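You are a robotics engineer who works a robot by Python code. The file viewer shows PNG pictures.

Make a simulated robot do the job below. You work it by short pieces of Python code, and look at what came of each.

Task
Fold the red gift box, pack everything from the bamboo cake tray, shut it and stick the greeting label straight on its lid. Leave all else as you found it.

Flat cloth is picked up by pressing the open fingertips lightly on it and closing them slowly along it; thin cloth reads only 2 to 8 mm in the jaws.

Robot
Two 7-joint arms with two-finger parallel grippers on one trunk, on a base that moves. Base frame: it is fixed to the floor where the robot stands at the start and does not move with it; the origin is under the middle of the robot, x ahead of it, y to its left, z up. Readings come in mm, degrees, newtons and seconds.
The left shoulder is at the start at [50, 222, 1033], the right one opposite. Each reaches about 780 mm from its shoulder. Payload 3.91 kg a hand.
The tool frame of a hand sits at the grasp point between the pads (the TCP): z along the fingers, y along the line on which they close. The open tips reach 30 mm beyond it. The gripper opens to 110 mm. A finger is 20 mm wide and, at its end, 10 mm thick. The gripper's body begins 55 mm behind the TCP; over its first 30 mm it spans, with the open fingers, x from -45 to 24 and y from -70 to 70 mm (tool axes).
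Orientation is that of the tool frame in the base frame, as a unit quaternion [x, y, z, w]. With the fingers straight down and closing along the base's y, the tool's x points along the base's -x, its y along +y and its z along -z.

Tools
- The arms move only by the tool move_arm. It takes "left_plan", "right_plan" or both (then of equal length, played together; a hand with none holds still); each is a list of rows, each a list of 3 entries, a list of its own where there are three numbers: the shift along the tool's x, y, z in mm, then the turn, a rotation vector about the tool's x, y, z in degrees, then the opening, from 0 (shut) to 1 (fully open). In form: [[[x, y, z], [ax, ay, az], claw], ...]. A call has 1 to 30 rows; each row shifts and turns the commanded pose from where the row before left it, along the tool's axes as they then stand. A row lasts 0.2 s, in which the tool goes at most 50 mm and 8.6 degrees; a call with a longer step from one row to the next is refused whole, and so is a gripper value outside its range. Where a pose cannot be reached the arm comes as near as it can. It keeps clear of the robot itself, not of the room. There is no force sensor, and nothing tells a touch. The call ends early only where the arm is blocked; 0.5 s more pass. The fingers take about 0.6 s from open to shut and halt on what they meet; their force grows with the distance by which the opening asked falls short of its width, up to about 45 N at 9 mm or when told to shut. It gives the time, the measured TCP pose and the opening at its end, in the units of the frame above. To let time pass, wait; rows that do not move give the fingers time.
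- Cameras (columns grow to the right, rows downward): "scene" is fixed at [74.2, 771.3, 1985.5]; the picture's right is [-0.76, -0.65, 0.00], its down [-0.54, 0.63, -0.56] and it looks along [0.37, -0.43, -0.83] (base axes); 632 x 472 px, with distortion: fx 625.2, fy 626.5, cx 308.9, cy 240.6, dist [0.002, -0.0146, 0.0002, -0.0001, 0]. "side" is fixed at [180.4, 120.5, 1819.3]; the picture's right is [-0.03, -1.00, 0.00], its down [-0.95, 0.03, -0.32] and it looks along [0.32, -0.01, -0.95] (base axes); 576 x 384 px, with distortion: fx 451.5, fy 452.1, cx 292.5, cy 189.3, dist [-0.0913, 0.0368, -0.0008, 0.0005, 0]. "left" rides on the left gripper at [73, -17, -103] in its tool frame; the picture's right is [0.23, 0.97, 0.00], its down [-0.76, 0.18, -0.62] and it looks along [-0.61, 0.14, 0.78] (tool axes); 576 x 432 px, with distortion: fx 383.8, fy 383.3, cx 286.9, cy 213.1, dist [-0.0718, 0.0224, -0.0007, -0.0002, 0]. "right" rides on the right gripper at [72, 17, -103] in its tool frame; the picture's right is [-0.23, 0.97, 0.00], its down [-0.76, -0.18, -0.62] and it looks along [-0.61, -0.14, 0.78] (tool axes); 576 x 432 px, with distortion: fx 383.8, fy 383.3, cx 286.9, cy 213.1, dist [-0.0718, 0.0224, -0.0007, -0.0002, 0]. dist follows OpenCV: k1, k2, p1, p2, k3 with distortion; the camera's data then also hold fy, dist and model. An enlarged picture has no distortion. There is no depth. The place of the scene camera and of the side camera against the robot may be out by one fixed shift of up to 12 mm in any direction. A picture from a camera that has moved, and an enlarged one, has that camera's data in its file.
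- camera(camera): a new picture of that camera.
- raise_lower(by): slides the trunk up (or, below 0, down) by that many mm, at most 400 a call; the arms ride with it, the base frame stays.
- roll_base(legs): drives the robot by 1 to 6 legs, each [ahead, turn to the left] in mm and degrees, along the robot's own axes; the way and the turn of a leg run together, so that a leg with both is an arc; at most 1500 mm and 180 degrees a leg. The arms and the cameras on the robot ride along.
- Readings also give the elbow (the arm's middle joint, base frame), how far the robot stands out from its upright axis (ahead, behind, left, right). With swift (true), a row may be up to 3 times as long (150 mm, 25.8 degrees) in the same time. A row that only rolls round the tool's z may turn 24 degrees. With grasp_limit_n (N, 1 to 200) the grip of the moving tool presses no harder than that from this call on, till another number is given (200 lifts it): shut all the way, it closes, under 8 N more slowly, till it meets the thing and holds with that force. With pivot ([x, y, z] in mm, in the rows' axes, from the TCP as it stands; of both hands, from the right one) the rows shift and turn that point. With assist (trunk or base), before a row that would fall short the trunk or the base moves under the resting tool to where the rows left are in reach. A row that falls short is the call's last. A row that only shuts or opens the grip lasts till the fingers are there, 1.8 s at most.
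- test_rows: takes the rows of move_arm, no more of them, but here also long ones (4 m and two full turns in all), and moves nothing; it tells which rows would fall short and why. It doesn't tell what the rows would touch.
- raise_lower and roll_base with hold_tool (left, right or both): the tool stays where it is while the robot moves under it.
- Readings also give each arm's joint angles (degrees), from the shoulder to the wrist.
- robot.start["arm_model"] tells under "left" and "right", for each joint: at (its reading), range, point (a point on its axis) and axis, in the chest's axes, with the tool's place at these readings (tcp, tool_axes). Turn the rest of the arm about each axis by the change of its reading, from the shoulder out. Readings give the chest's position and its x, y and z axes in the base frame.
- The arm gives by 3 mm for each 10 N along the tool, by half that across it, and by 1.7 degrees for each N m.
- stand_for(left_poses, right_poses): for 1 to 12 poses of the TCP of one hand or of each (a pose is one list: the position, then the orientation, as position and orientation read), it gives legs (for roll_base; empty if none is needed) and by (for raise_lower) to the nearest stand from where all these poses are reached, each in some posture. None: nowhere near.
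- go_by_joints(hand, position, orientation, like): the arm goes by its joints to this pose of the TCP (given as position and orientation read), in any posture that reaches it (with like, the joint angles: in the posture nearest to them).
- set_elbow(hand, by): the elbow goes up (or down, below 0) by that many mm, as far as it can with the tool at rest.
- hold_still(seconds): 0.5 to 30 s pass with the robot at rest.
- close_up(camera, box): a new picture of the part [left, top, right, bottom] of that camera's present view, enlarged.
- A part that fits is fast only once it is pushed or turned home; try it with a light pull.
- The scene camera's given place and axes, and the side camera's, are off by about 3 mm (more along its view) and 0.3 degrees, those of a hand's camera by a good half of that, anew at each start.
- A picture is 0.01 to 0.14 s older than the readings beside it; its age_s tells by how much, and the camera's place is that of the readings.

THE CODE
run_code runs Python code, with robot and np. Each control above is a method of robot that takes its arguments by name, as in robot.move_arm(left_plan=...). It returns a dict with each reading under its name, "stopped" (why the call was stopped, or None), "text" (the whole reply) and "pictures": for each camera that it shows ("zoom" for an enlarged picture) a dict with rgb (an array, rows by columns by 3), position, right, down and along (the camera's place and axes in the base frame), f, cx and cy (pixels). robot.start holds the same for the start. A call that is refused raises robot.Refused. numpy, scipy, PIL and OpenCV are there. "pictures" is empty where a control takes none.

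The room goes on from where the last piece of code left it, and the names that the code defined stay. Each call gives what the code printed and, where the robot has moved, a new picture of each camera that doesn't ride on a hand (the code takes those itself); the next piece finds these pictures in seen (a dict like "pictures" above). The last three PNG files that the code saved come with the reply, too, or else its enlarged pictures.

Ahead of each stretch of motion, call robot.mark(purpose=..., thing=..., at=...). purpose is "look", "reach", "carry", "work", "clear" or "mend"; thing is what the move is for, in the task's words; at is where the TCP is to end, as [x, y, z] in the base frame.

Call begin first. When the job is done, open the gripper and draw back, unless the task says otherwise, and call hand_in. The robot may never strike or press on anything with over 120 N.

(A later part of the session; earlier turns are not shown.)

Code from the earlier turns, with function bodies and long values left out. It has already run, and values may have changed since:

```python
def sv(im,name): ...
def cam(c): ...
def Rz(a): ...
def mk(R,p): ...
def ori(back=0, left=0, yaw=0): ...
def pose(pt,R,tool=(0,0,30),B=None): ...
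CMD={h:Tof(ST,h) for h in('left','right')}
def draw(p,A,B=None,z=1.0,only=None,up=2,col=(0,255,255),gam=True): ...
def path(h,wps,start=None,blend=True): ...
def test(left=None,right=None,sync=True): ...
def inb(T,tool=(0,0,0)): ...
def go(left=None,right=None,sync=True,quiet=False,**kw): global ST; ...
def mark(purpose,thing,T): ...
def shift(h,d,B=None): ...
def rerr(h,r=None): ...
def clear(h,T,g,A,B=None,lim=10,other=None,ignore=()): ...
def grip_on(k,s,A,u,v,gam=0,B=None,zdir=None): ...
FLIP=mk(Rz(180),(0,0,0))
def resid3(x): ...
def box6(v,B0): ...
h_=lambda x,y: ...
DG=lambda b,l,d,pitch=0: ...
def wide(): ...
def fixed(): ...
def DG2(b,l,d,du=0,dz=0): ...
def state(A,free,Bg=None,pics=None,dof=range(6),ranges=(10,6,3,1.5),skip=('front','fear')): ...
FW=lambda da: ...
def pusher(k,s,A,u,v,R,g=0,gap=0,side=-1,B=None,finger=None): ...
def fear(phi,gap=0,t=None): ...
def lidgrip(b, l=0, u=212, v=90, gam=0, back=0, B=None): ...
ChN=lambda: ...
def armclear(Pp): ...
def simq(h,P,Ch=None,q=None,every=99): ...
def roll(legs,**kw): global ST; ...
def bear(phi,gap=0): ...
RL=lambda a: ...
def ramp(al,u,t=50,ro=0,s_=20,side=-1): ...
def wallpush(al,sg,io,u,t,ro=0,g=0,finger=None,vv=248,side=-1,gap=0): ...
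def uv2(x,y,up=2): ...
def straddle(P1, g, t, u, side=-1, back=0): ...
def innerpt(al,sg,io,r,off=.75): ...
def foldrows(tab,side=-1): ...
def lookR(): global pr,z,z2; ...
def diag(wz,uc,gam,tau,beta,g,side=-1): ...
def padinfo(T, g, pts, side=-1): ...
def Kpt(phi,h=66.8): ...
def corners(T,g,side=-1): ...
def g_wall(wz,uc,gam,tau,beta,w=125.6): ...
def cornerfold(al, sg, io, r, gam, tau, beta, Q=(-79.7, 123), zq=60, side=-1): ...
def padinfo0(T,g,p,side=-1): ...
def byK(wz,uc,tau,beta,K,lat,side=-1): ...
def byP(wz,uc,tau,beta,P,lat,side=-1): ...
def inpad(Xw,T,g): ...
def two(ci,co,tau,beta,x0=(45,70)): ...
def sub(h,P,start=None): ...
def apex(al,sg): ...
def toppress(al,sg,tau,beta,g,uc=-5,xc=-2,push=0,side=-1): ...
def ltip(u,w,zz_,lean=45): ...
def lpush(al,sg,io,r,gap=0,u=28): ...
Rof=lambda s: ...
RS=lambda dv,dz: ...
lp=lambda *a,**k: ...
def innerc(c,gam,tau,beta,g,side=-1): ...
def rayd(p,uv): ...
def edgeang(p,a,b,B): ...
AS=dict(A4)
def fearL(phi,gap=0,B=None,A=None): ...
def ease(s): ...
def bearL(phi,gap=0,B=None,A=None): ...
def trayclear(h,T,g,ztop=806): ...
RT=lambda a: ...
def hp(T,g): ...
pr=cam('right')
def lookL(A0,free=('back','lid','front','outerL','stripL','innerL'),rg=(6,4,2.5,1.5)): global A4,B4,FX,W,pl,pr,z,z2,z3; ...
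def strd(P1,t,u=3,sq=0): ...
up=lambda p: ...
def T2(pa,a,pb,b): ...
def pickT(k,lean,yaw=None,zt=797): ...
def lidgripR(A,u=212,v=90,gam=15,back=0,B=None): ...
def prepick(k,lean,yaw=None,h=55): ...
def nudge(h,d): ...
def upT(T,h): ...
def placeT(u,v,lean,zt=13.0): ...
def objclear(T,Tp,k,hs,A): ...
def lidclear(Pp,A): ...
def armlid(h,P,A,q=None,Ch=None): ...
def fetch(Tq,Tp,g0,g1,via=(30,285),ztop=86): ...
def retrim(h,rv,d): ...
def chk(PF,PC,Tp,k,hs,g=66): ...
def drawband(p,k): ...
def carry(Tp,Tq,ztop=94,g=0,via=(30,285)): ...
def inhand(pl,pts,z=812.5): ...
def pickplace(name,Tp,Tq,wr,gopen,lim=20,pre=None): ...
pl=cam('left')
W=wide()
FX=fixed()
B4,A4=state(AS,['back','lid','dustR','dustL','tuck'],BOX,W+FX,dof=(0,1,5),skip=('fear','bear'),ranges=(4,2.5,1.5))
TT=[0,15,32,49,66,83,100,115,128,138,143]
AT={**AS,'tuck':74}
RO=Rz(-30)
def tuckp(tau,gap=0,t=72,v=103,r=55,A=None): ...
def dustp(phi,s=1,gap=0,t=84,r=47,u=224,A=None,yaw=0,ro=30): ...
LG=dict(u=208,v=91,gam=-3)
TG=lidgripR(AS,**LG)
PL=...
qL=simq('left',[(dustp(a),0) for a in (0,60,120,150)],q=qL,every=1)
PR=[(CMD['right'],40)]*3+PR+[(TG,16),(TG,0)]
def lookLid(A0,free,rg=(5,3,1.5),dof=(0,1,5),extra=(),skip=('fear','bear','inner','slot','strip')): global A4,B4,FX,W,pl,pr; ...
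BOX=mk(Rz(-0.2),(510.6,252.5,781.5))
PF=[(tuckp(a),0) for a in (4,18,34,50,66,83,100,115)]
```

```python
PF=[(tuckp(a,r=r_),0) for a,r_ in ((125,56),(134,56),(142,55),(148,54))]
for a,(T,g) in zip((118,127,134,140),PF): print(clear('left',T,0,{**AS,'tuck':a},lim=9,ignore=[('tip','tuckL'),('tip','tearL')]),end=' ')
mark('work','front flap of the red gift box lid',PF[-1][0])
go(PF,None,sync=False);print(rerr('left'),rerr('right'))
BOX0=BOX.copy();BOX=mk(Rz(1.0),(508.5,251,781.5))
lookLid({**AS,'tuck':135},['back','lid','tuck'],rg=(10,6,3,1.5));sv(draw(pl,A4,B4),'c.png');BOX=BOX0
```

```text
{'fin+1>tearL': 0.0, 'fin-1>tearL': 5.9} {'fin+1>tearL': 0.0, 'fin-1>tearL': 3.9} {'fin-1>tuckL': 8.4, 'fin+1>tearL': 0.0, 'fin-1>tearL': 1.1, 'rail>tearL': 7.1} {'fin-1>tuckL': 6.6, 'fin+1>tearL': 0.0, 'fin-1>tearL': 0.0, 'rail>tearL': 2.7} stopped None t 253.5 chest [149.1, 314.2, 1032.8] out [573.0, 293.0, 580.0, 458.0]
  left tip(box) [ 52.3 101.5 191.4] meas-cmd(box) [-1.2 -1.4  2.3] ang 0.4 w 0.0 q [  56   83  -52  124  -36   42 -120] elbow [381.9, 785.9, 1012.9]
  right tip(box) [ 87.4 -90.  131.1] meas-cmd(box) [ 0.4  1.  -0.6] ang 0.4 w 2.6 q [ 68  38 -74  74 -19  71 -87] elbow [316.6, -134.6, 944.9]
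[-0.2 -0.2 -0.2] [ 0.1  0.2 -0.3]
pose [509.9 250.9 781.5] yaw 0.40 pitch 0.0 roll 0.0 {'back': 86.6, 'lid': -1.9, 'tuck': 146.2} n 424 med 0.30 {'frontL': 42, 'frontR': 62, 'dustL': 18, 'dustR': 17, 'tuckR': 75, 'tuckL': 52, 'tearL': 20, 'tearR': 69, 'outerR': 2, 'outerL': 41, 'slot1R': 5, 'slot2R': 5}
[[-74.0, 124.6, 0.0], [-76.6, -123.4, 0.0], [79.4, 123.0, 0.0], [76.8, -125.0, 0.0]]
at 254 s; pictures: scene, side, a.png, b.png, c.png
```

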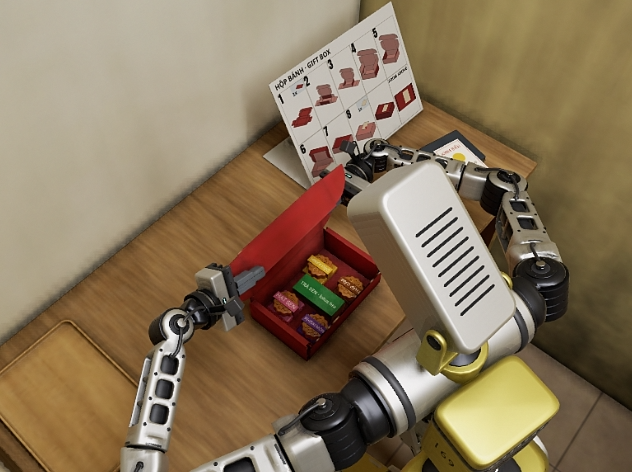

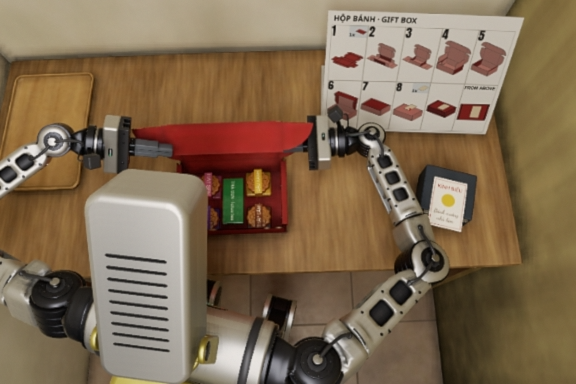

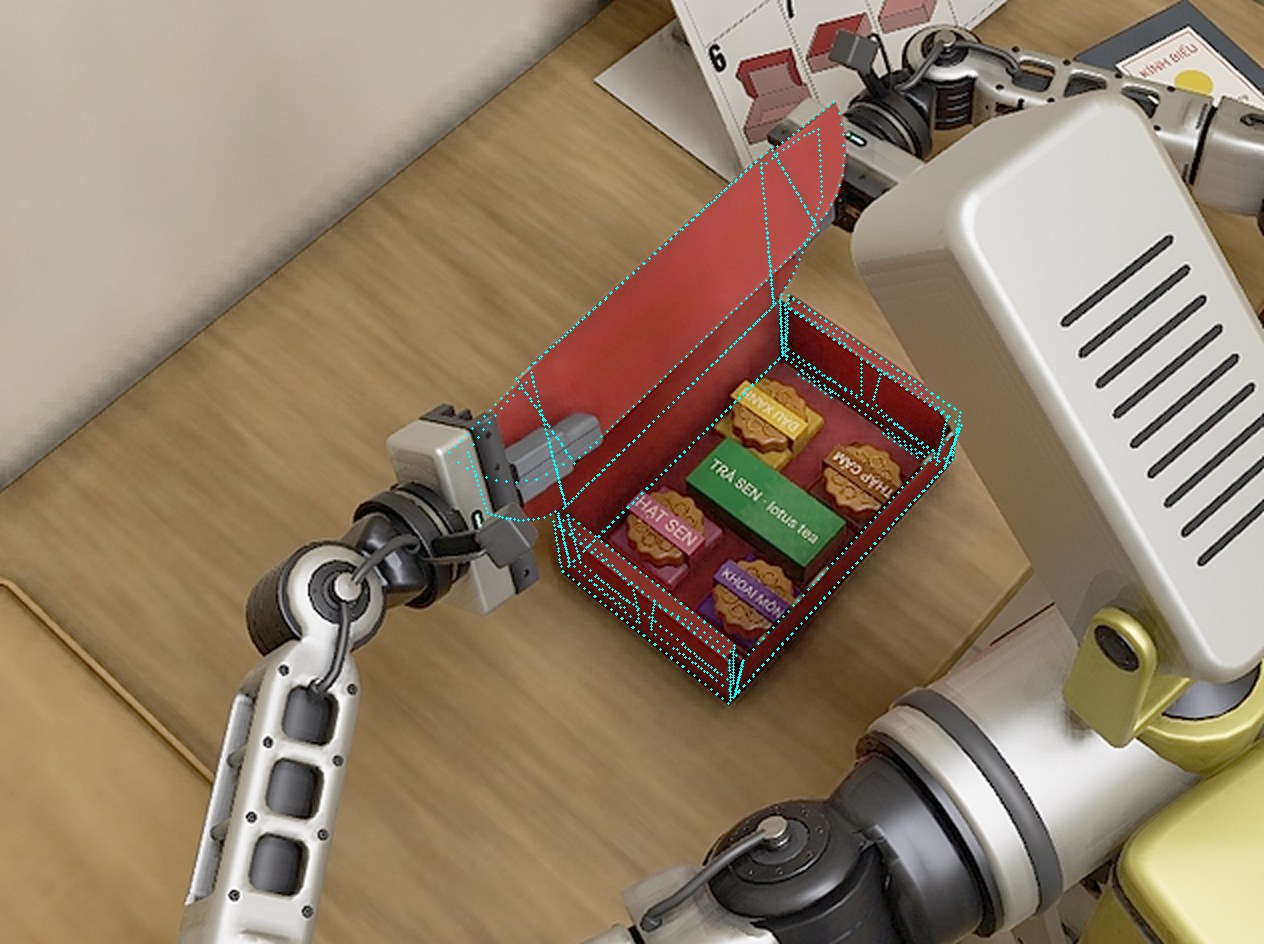

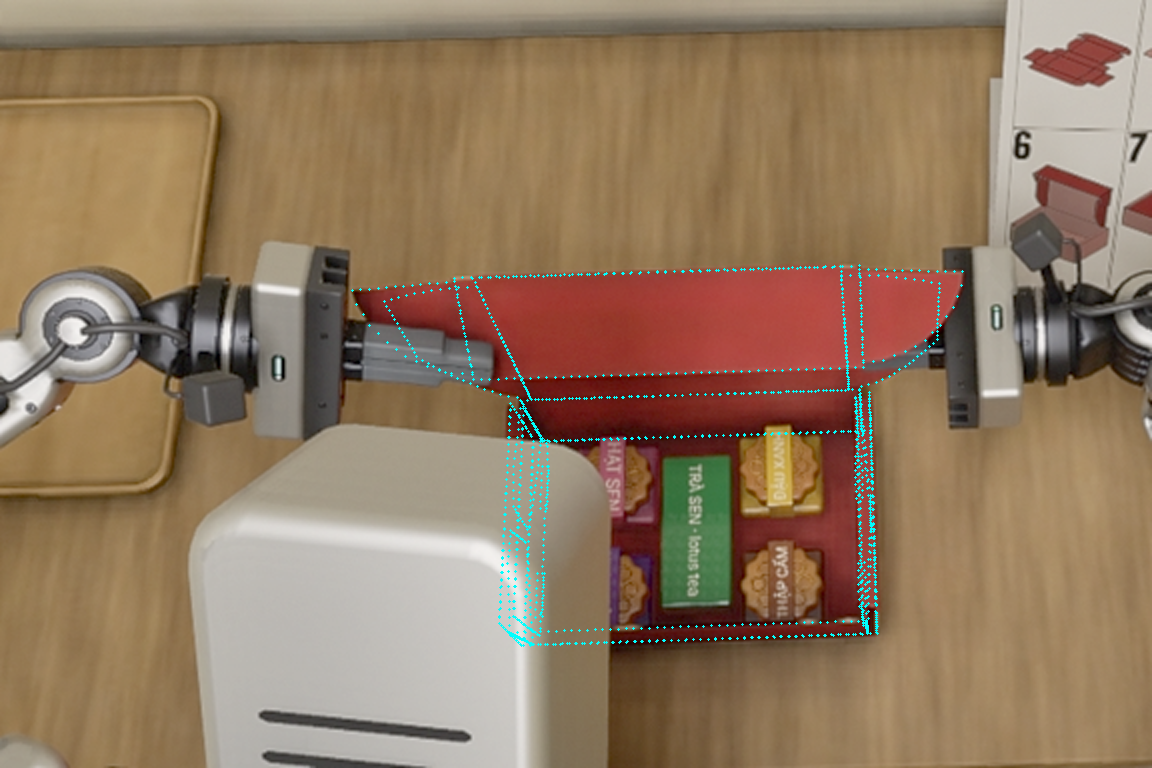

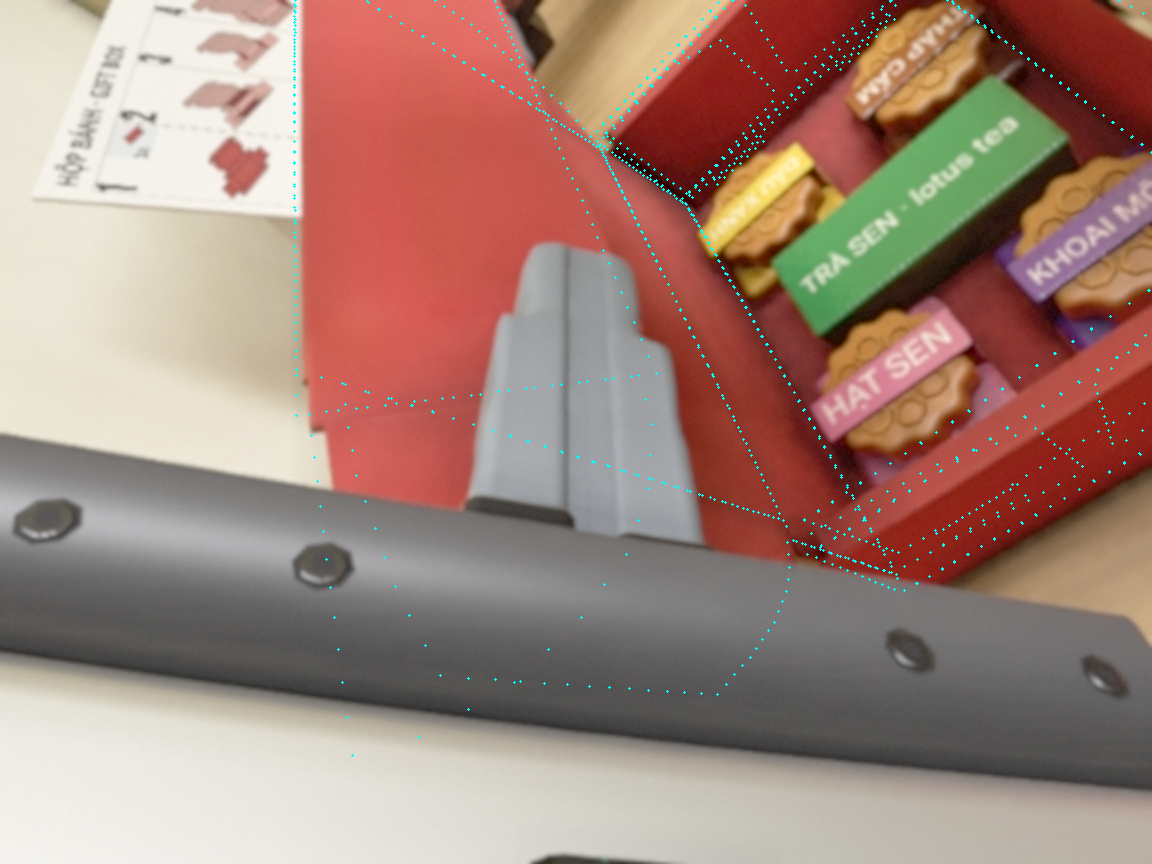

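```python
BOX=mk(Rz(0.3),(510.1,251.3,781.5));AT={**AS,'tuck':76}
PL=[(tuckp(a,gp),0) for a,gp in ((130,1),(110,1),(90,2),(70,3))]
PL+=path('left',[(pose((46,196,256),ori(0,76)@RO),0,36,22),(pose((86,202,175),ori(0,82)@RO),0,36,25),(pose((114,190,148),ori(0,84)@RO),0,24,14),(dustp(0,gap=7),0,16)],start=PL[-1])
for i,(T,g) in enumerate(PL[3:]):
    c=clear('left',T,g,AT,lim=9)
    if c: print(i,c)
simq('left',PL,every=4);t=test(PL,None,sync=False);print(t)
if 'every row is in reach' in t:
    mark('reach','left dust flap of the red gift box lid',PL[-1][0])
    go(PL,None,sync=False);print(rerr('left'),rerr('right'))
    lookLid(AT,['back','lid','tuck','tearL','dustL'],rg=(10,6,3,1.5));sv(draw(pl,A4,B4),'c.png')
```

```text
0 {'tip+1>tuckL': 6.9}
1 {'tip+1>tearL': 4.8, 'fin+1>tearL': 9.0}
2 {'tip+1>tearL': 6.3}
10 {'tip+1>dustL': 7.2}
   left 0 [  57   85  -51  127  -35   41 -117] err 0 0 elbow [ 373.  789. 1021.]
   left 4 [  60   89  -45  122  -28   50 -116] err 0 0 elbow [ 359.  795. 1035.]
   left 8 [  54   96  -60  112   -6   57 -152] err 0 0 elbow [ 330.  804. 1049.]
   left 12 [  51   84  -64  104   -6   54 -159] err 0 0 elbow [ 376.  787. 1009.]
   left 13 [  51   83  -64  105   -7   52 -158] err 0 0 elbow [ 381.  785. 1005.]
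   arm clearance {}
14 rows: every row is in reach
stopped None t 256.8 chest [149.3, 314.2, 1033.2] out [572.0, 293.0, 575.0, 458.0]
  left tip(box) [109.3 154.4 147.2] meas-cmd(box) [ 0.4 -2.6  1.5] ang 0.4 w 0.0 q [  52   82  -63  106   -8   51 -158] elbow [378.8, 788.2, 1005.2]
  right tip(box) [ 87.2 -89.1 131.2] meas-cmd(box) [ 0.5  1.5 -0.5] ang 0.3 w 2.6 q [ 68  38 -74  74 -19  71 -88] elbow [316.6, -134.6, 944.9]
[ 0.2 -0.3  0. ] [ 0.1 -0.  -0.3]
pose [511.3 252.4 781.5] yaw -0.23 pitch 0.0 roll 0.0 {'back': 86.4, 'lid': -1.3, 'tuck': 74.3, 'tearL': 0.9, 'dustL': 0.2} n 564 med 0.26 {'frontL': 42, 'frontR': 63, 'dustL': 80, 'dustR': 21, 'tuckL': 74, 'tuckR': 65, 'tearL': 67, 'tearR': 60, 'outerR': 2, 'outerL': 41, 'slot1R': 5, 'slot2R': 5}
[[-74.3, 125.8, 0.0], [-76.6, -122.2, 0.0], [79.1, 124.3, 0.0], [76.8, -123.7, 0.0]]
at 257 s; pictures: scene, side, a.png, b.png, c.png
```

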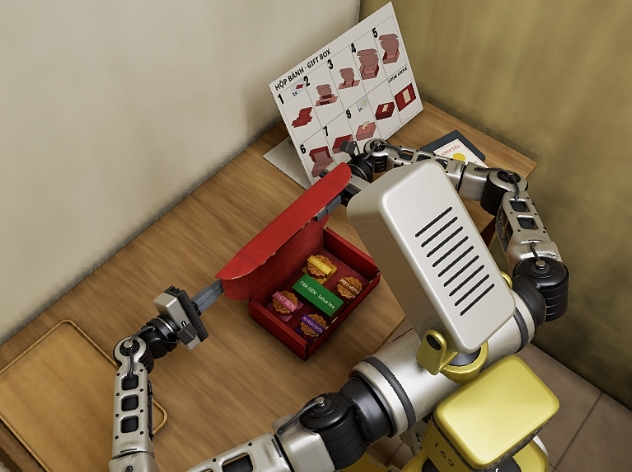

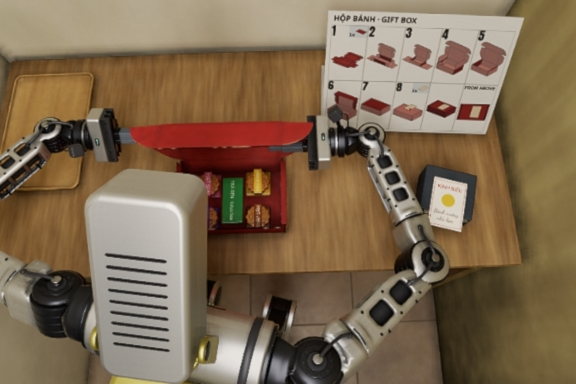

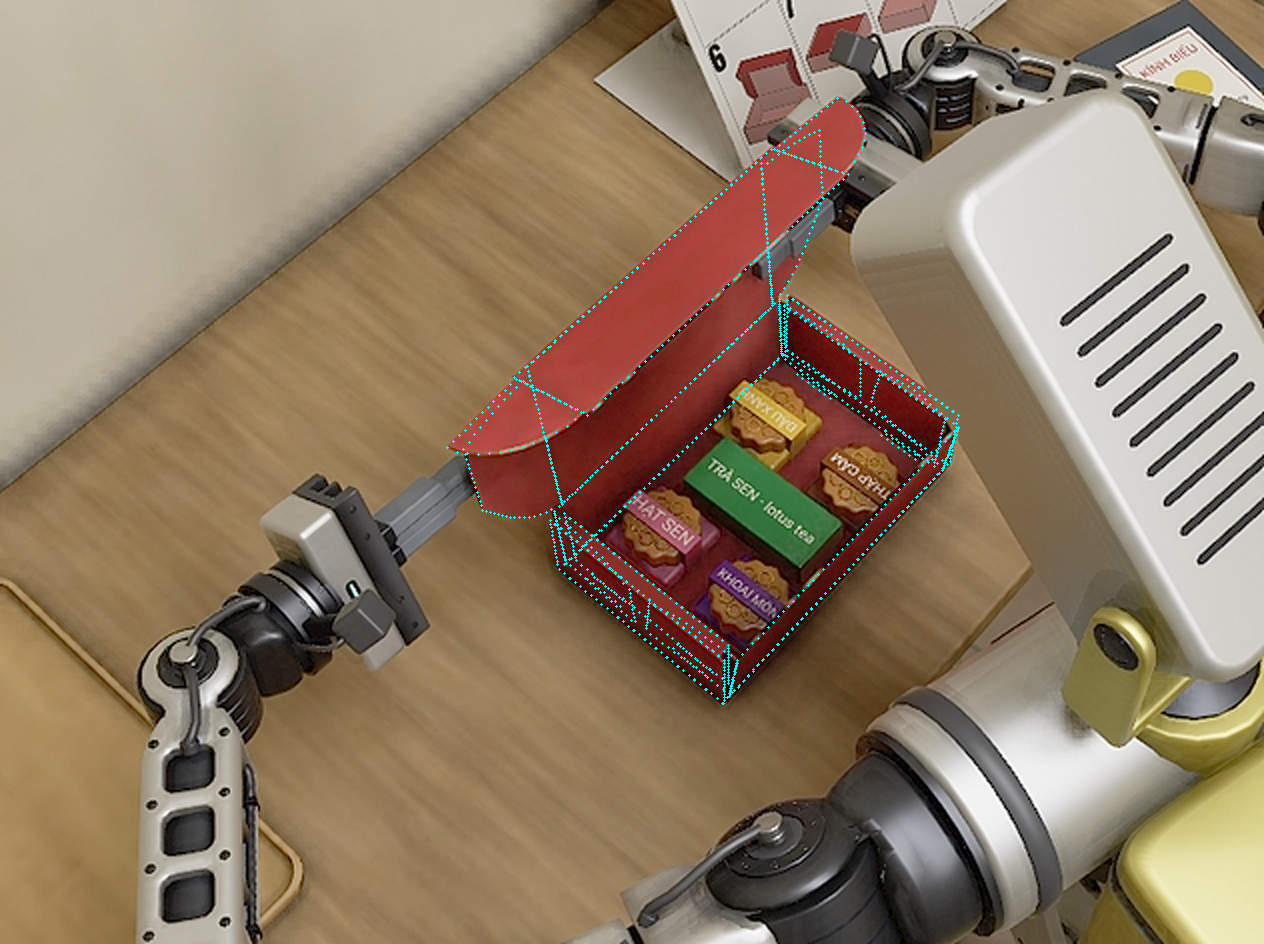

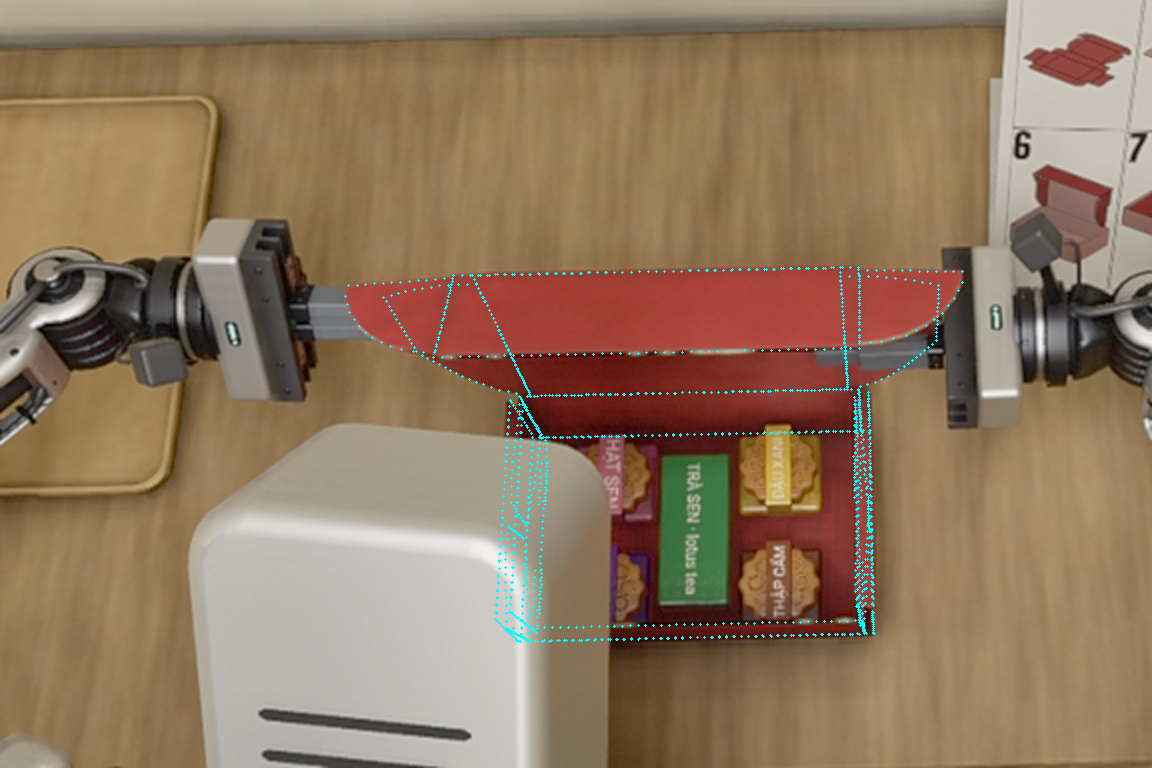

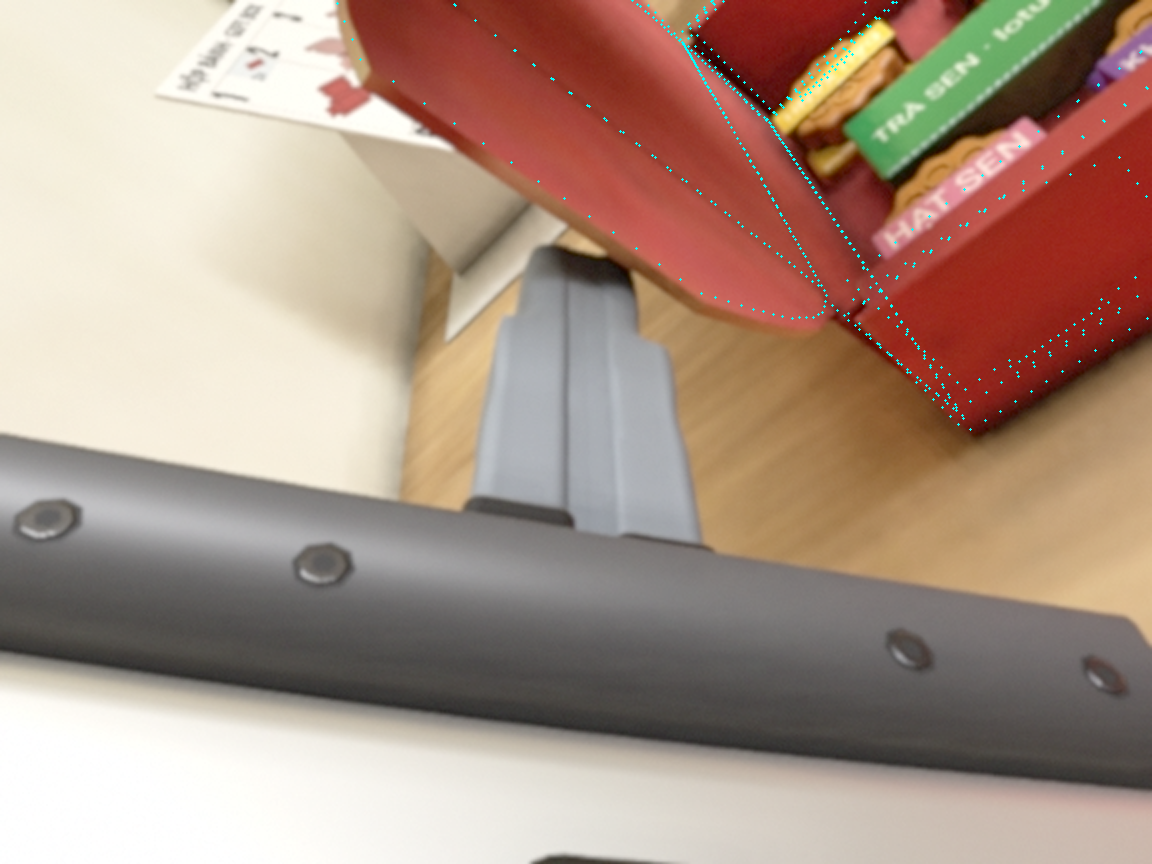

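```python
BOX=mk(Rz(-0.2),(510.9,252.4,781.5));AS.update(back=86,lid=-1,tuck=74.3,dustL=.2)
DD=[4,19,35,52,69,86,103,119,133,144,151]
PF=[(dustp(a),0) for a in DD]
t=test(PF,None,sync=False);print(t)
if 'every row is in reach' in t:
    mark('work','left dust flap of the red gift box lid',PF[-1][0])
    go(PF,None,sync=False);print(rerr('left'),rerr('right'))
    lookLid({**AS,'dustL':148},['back','lid','tuck'],rg=(10,6,3,1.5),skip=('fear','bear','inner','slot','strip','dustL'));sv(draw(pl,A4,B4),'c.png')
```

```text
11 rows: every row is in reach
stopped None t 259.2 chest [148.3, 315.3, 1032.7] out [574.0, 293.0, 575.0, 458.0]
  left tip(box) [ 53.8  74.  152. ] meas-cmd(box) [-1.3 -0.8  1.6] ang 0.3 w 0.0 q [  57   78  -70  122  -12   32 -154] elbow [400.7, 775.9, 994.9]
  right tip(box) [ 86.9 -92.1 132.7] meas-cmd(box) [ 0.3 -1.2  1. ] ang 0.2 w 2.6 q [ 68  38 -74  73 -19  71 -87] elbow [319.0, -131.9, 942.6]
[ 0.1 -0.3  0.1] [ 0.1  0.1 -0.1]
pose [509.6 249.  781.5] yaw 0.72 pitch 0.0 roll 0.0 {'back': 86.8, 'lid': -2.1, 'tuck': 74.3} n 461 med 0.28 {'frontL': 41, 'frontR': 62, 'dustR': 20, 'tuckL': 74, 'tuckR': 62, 'tearL': 61, 'tearR': 57, 'outerR': 2, 'outerL': 22, 'slot1R': 5, 'slot2R': 5}
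[[-79.9, 119.3, 0.0], [-76.0, -128.6, 0.0], [73.4, 121.8, 0.0], [77.4, -126.2, 0.0]]
at 259 s; pictures: scene, side, a.png, b.png, c.png
```

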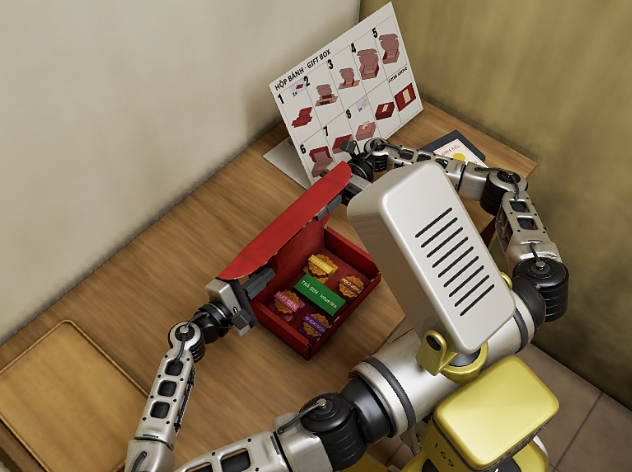

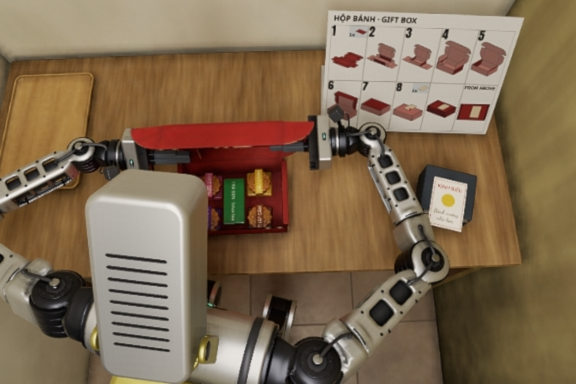

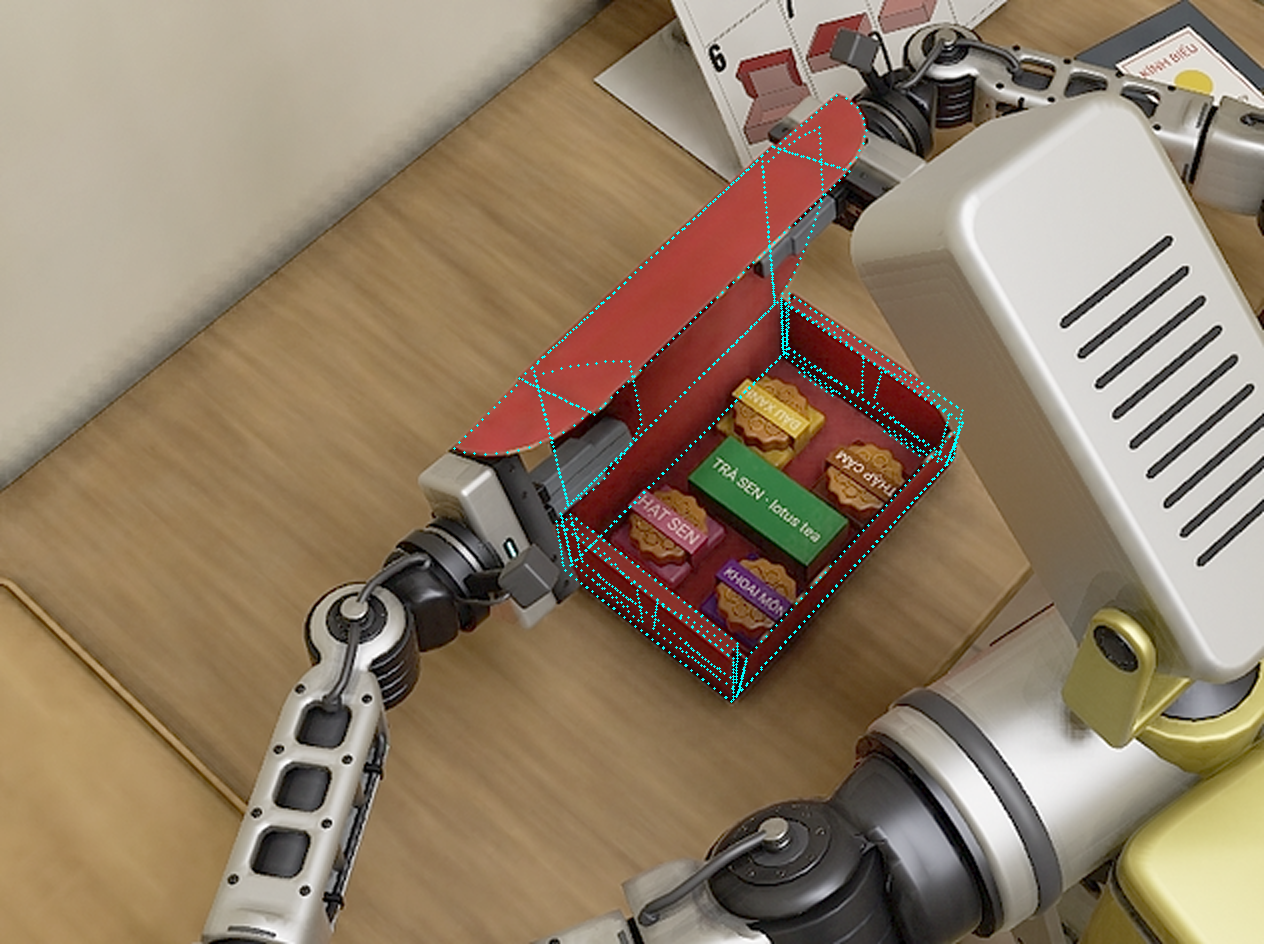

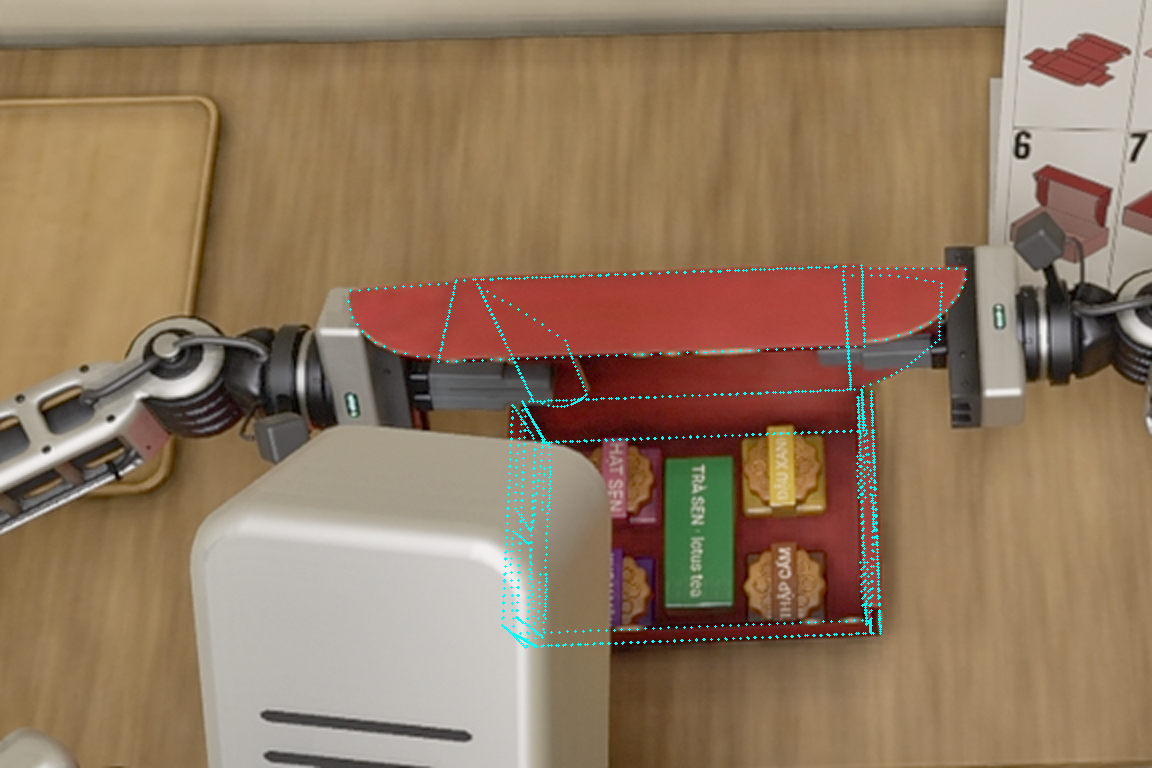

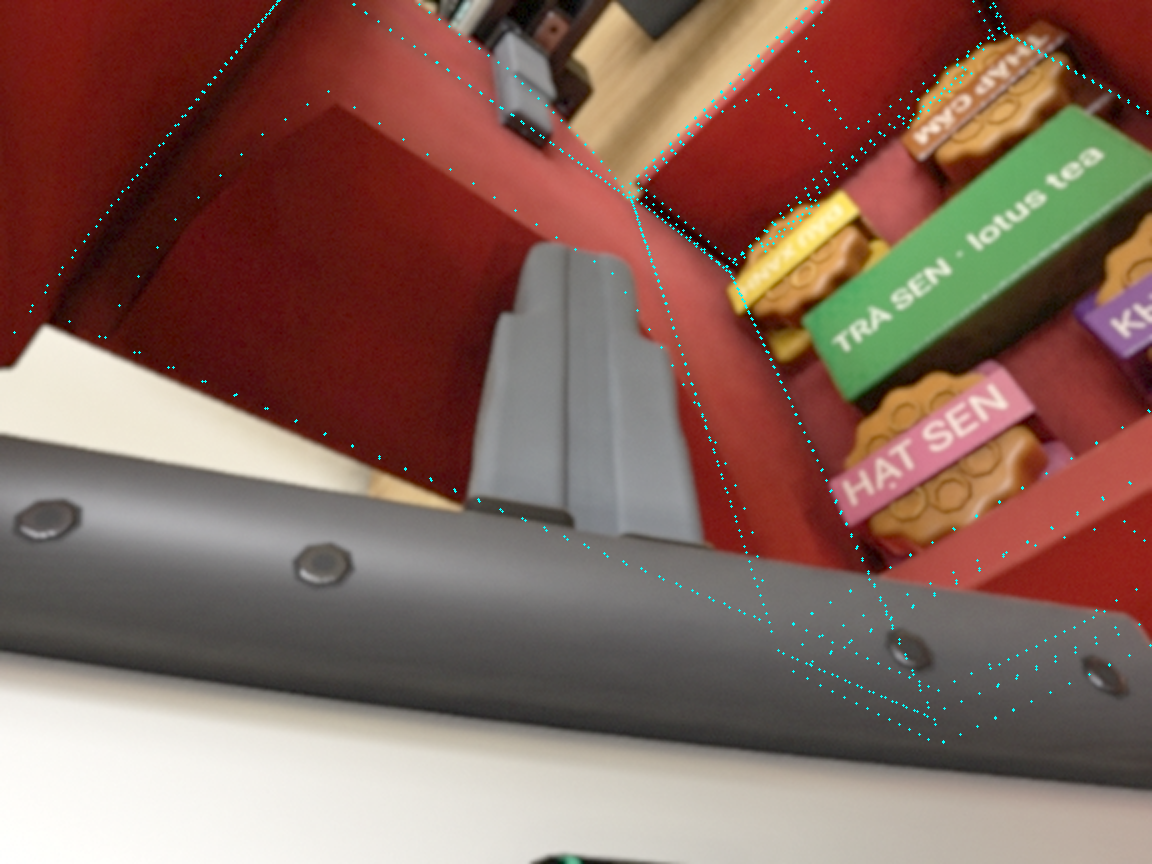

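```python
BOX=mk(Rz(0.1),(510.6,251.5,781.5));AS.update(dustL=76)
def tuckside(A,a=50,v=99,back=0,off=0,B=None):
    T=grip_on('tuck',1,A,302+a,v,0,B=B)@FLIP
    return T@mk(np.eye(3),(0,off,-back))
print(tuckside(AS)[:3,:3].round(2),CMD['left'][:3,:3].round(2))
PL=[(dustp(a,gap=gp),0) for a,gp in ((132,1),(112,1),(91,2),(70,3))]
PL+=path('left',[(pose((40,194,180),ori(0,88)@Rz(-24)),8,34,22),(tuckside(AS,back=100,off=-2),20,30,14),(tuckside(AS,back=50,off=-2),20,20),(tuckside(AS,back=0,off=-2),16,16)],start=PL[-1])
for i,(T,g) in enumerate(PL[3:]): print(i,inb(T,(0,0,30)).round(),round(g),clear('left',T,g,AS,lim=8))
simq('left',PL,every=4);print(test(PL,None,sync=False))
def dustq(phi,gap=0,g=30,r=47,u=222,A=None,B=None):
    A=A or AS;R=(np.linalg.inv(BOX)@lidgripR(A,**LG))[:3,:3]
    return pusher('dust',-1,{**A,'dustR':phi},u,110+r,R,g=g,gap=gap,finger=1,B=B)
for a in (0,30,60,90,120,140,151): print('d',a,inb(dustq(a),(0,0,30)).round(),clear('right',dustq(a),30,{**AS,'dustR':a},lim=14,ignore=[('tip+1','dustR')]))
simq('right',[(dustq(a),30) for a in (0,60,120,150)],every=1)
```

```text
[[-0.9 -0.3  0. ]
 [-0.  -0.  -1. ]
 [ 0.3 -0.9  0. ]] [[-0.9 -0.5 -0. ]
 [-0.1  0.1 -1. ]
 [ 0.5 -0.9 -0.1]]
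0 [ 47. 133. 151.] 0 {}
1 [ 44. 164. 166.] 4 {}
2 [ 41. 189. 182.] 8 {}
3 [ 44. 196. 209.] 13 {}
4 [ 48. 198. 237.] 19 {}
5 [ 49. 184. 245.] 20 {}
6 [ 49. 164. 245.] 20 {'tip+1>tearL': 7.2}
7 [ 49. 146. 245.] 20 {'tip+1>tearL': 7.1, 'fin+1>tearL': 7.7}
8 [ 49. 130. 245.] 18 {'tip+1>tearL': 6.5, 'fin+1>tearL': 6.5}
9 [ 49. 115. 245.] 17 {'tip+1>tuckL': 5.9, 'tip+1>tearL': 5.9, 'fin+1>tearL': 5.9}
10 [ 49.  99. 245.] 16 {'tip+1>tuckL': 5.2, 'fin+1>tuckL': 7.7, 'tip+1>tearL': 5.2, 'fin+1>tearL': 5.2, 'rail>tearL': 5.2}
   left 0 [  55   82  -69  123   -9   33 -157] err 0 0 elbow [ 385.  784. 1004.]
   left 4 [  55   95  -71  120    3   49 -170] err 0 0 elbow [ 333.  804. 1041.]
   left 8 [  81   98  -83  118    2   54 -162] err 0 0 elbow [ 315.  809. 1038.]
   left 12 [  81   88  -82  124    0   39 -161] err 0 0 elbow [ 360.  796. 1031.]
   left 13 [  81   86  -82  124    0   36 -160] err 0 0 elbow [ 372.  791. 1029.]
   arm clearance {'wall': 32}
14 rows: every row is in reach
d 0 [  74. -157.  147.] {}
d 30 [  50. -153.  149.] {}
d 60 [  30. -136.  151.] {}
d 90 [  22. -111.  151.] {}
d 120 [ 27. -89. 151.] {}
d 140 [ 36. -77. 150.] {'fin+1>dustR': 12.6}
d 151 [ 43. -71. 150.] {'fin+1>dustR': 7.4, 'cam>tearR': 8.3}
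   right 0 [ 69  43 -73  69 -18  81 -87] err 0 0 elbow [ 299. -151.  957.]
   right 1 [ 67  51 -72  86 -17  73 -86] err 0 0 elbow [ 262. -173.  958.]
   right 2 [ 66  48 -73  92 -19  64 -84] err 0 0 elbow [ 272. -166.  953.]
   right 3 [ 67  44 -74  89 -19  63 -84] err 0 0 elbow [ 290. -155.  950.]
   arm clearance {}
at 259 s; pictures: scene, side
```

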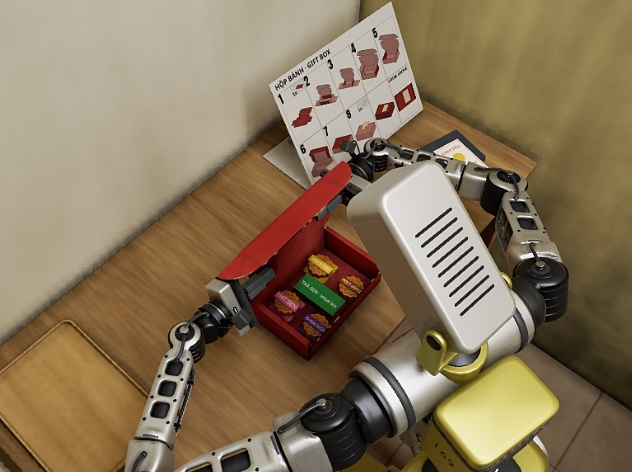

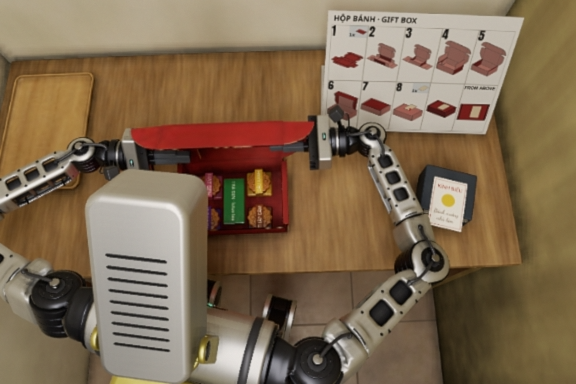

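```python
PL=[(dustp(a,gap=gp),0) for a,gp in ((132,1),(112,1),(91,2),(70,3))]
PL+=path('left',[(pose((40,192,182),ori(0,87)@Rz(-27)),8,34,22),(tuckside(AS,back=92,off=-2),20,28)],start=PL[-1])
t=test(PL,None,sync=False);print(t)
if 'every row is in reach' in t:
    mark('reach','front flap of the red gift box lid',tuckside(AS))
    go(PL,None,sync=False);print(rerr('left'),rerr('right'))
    lookLid(AS,['back','lid','tuck','dustL'],rg=(8,5,3,1.5));sv(draw(pl,A4,B4),'c.png')
```

```text
9 rows: every row is in reach
stopped None t 261.6 chest [148.3, 315.3, 1032.7] out [573.0, 293.0, 578.0, 458.0]
  left tip(box) [ 47.6 188.9 246.9] meas-cmd(box) [-1.6 -2.1  2.1] ang 0.2 w 20.5 q [  57  100  -62  118    7   55 -167] elbow [310.8, 809.8, 1058.1]
  right tip(box) [ 86.1 -91.3 130.4] meas-cmd(box) [-0.4 -0.8 -1.3] ang 0.3 w 2.6 q [ 68  38 -74  74 -19  71 -87] elbow [319.0, -131.9, 942.6]
[-0.  -0.1  0.2] [ 0.1 -0.  -0.3]
pose [510.7 251.8 781.5] yaw 0.03 pitch 0.0 roll 0.0 {'back': 86.7, 'lid': -1.7, 'tuck': 74.2, 'dustL': 73.4} n 520 med 0.28 {'frontL': 40, 'frontR': 63, 'dustL': 41, 'dustR': 21, 'tuckL': 72, 'tuckR': 65, 'tearL': 66, 'tearR': 56, 'outerR': 2, 'outerL': 44, 'slot1R': 5, 'slot2R': 5}
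[[-76.5, 124.4, 0.0], [-76.8, -123.6, 0.0], [76.9, 124.2, 0.0], [76.6, -123.8, 0.0]]
at 262 s; pictures: scene, side, a.png, b.png, c.png
```

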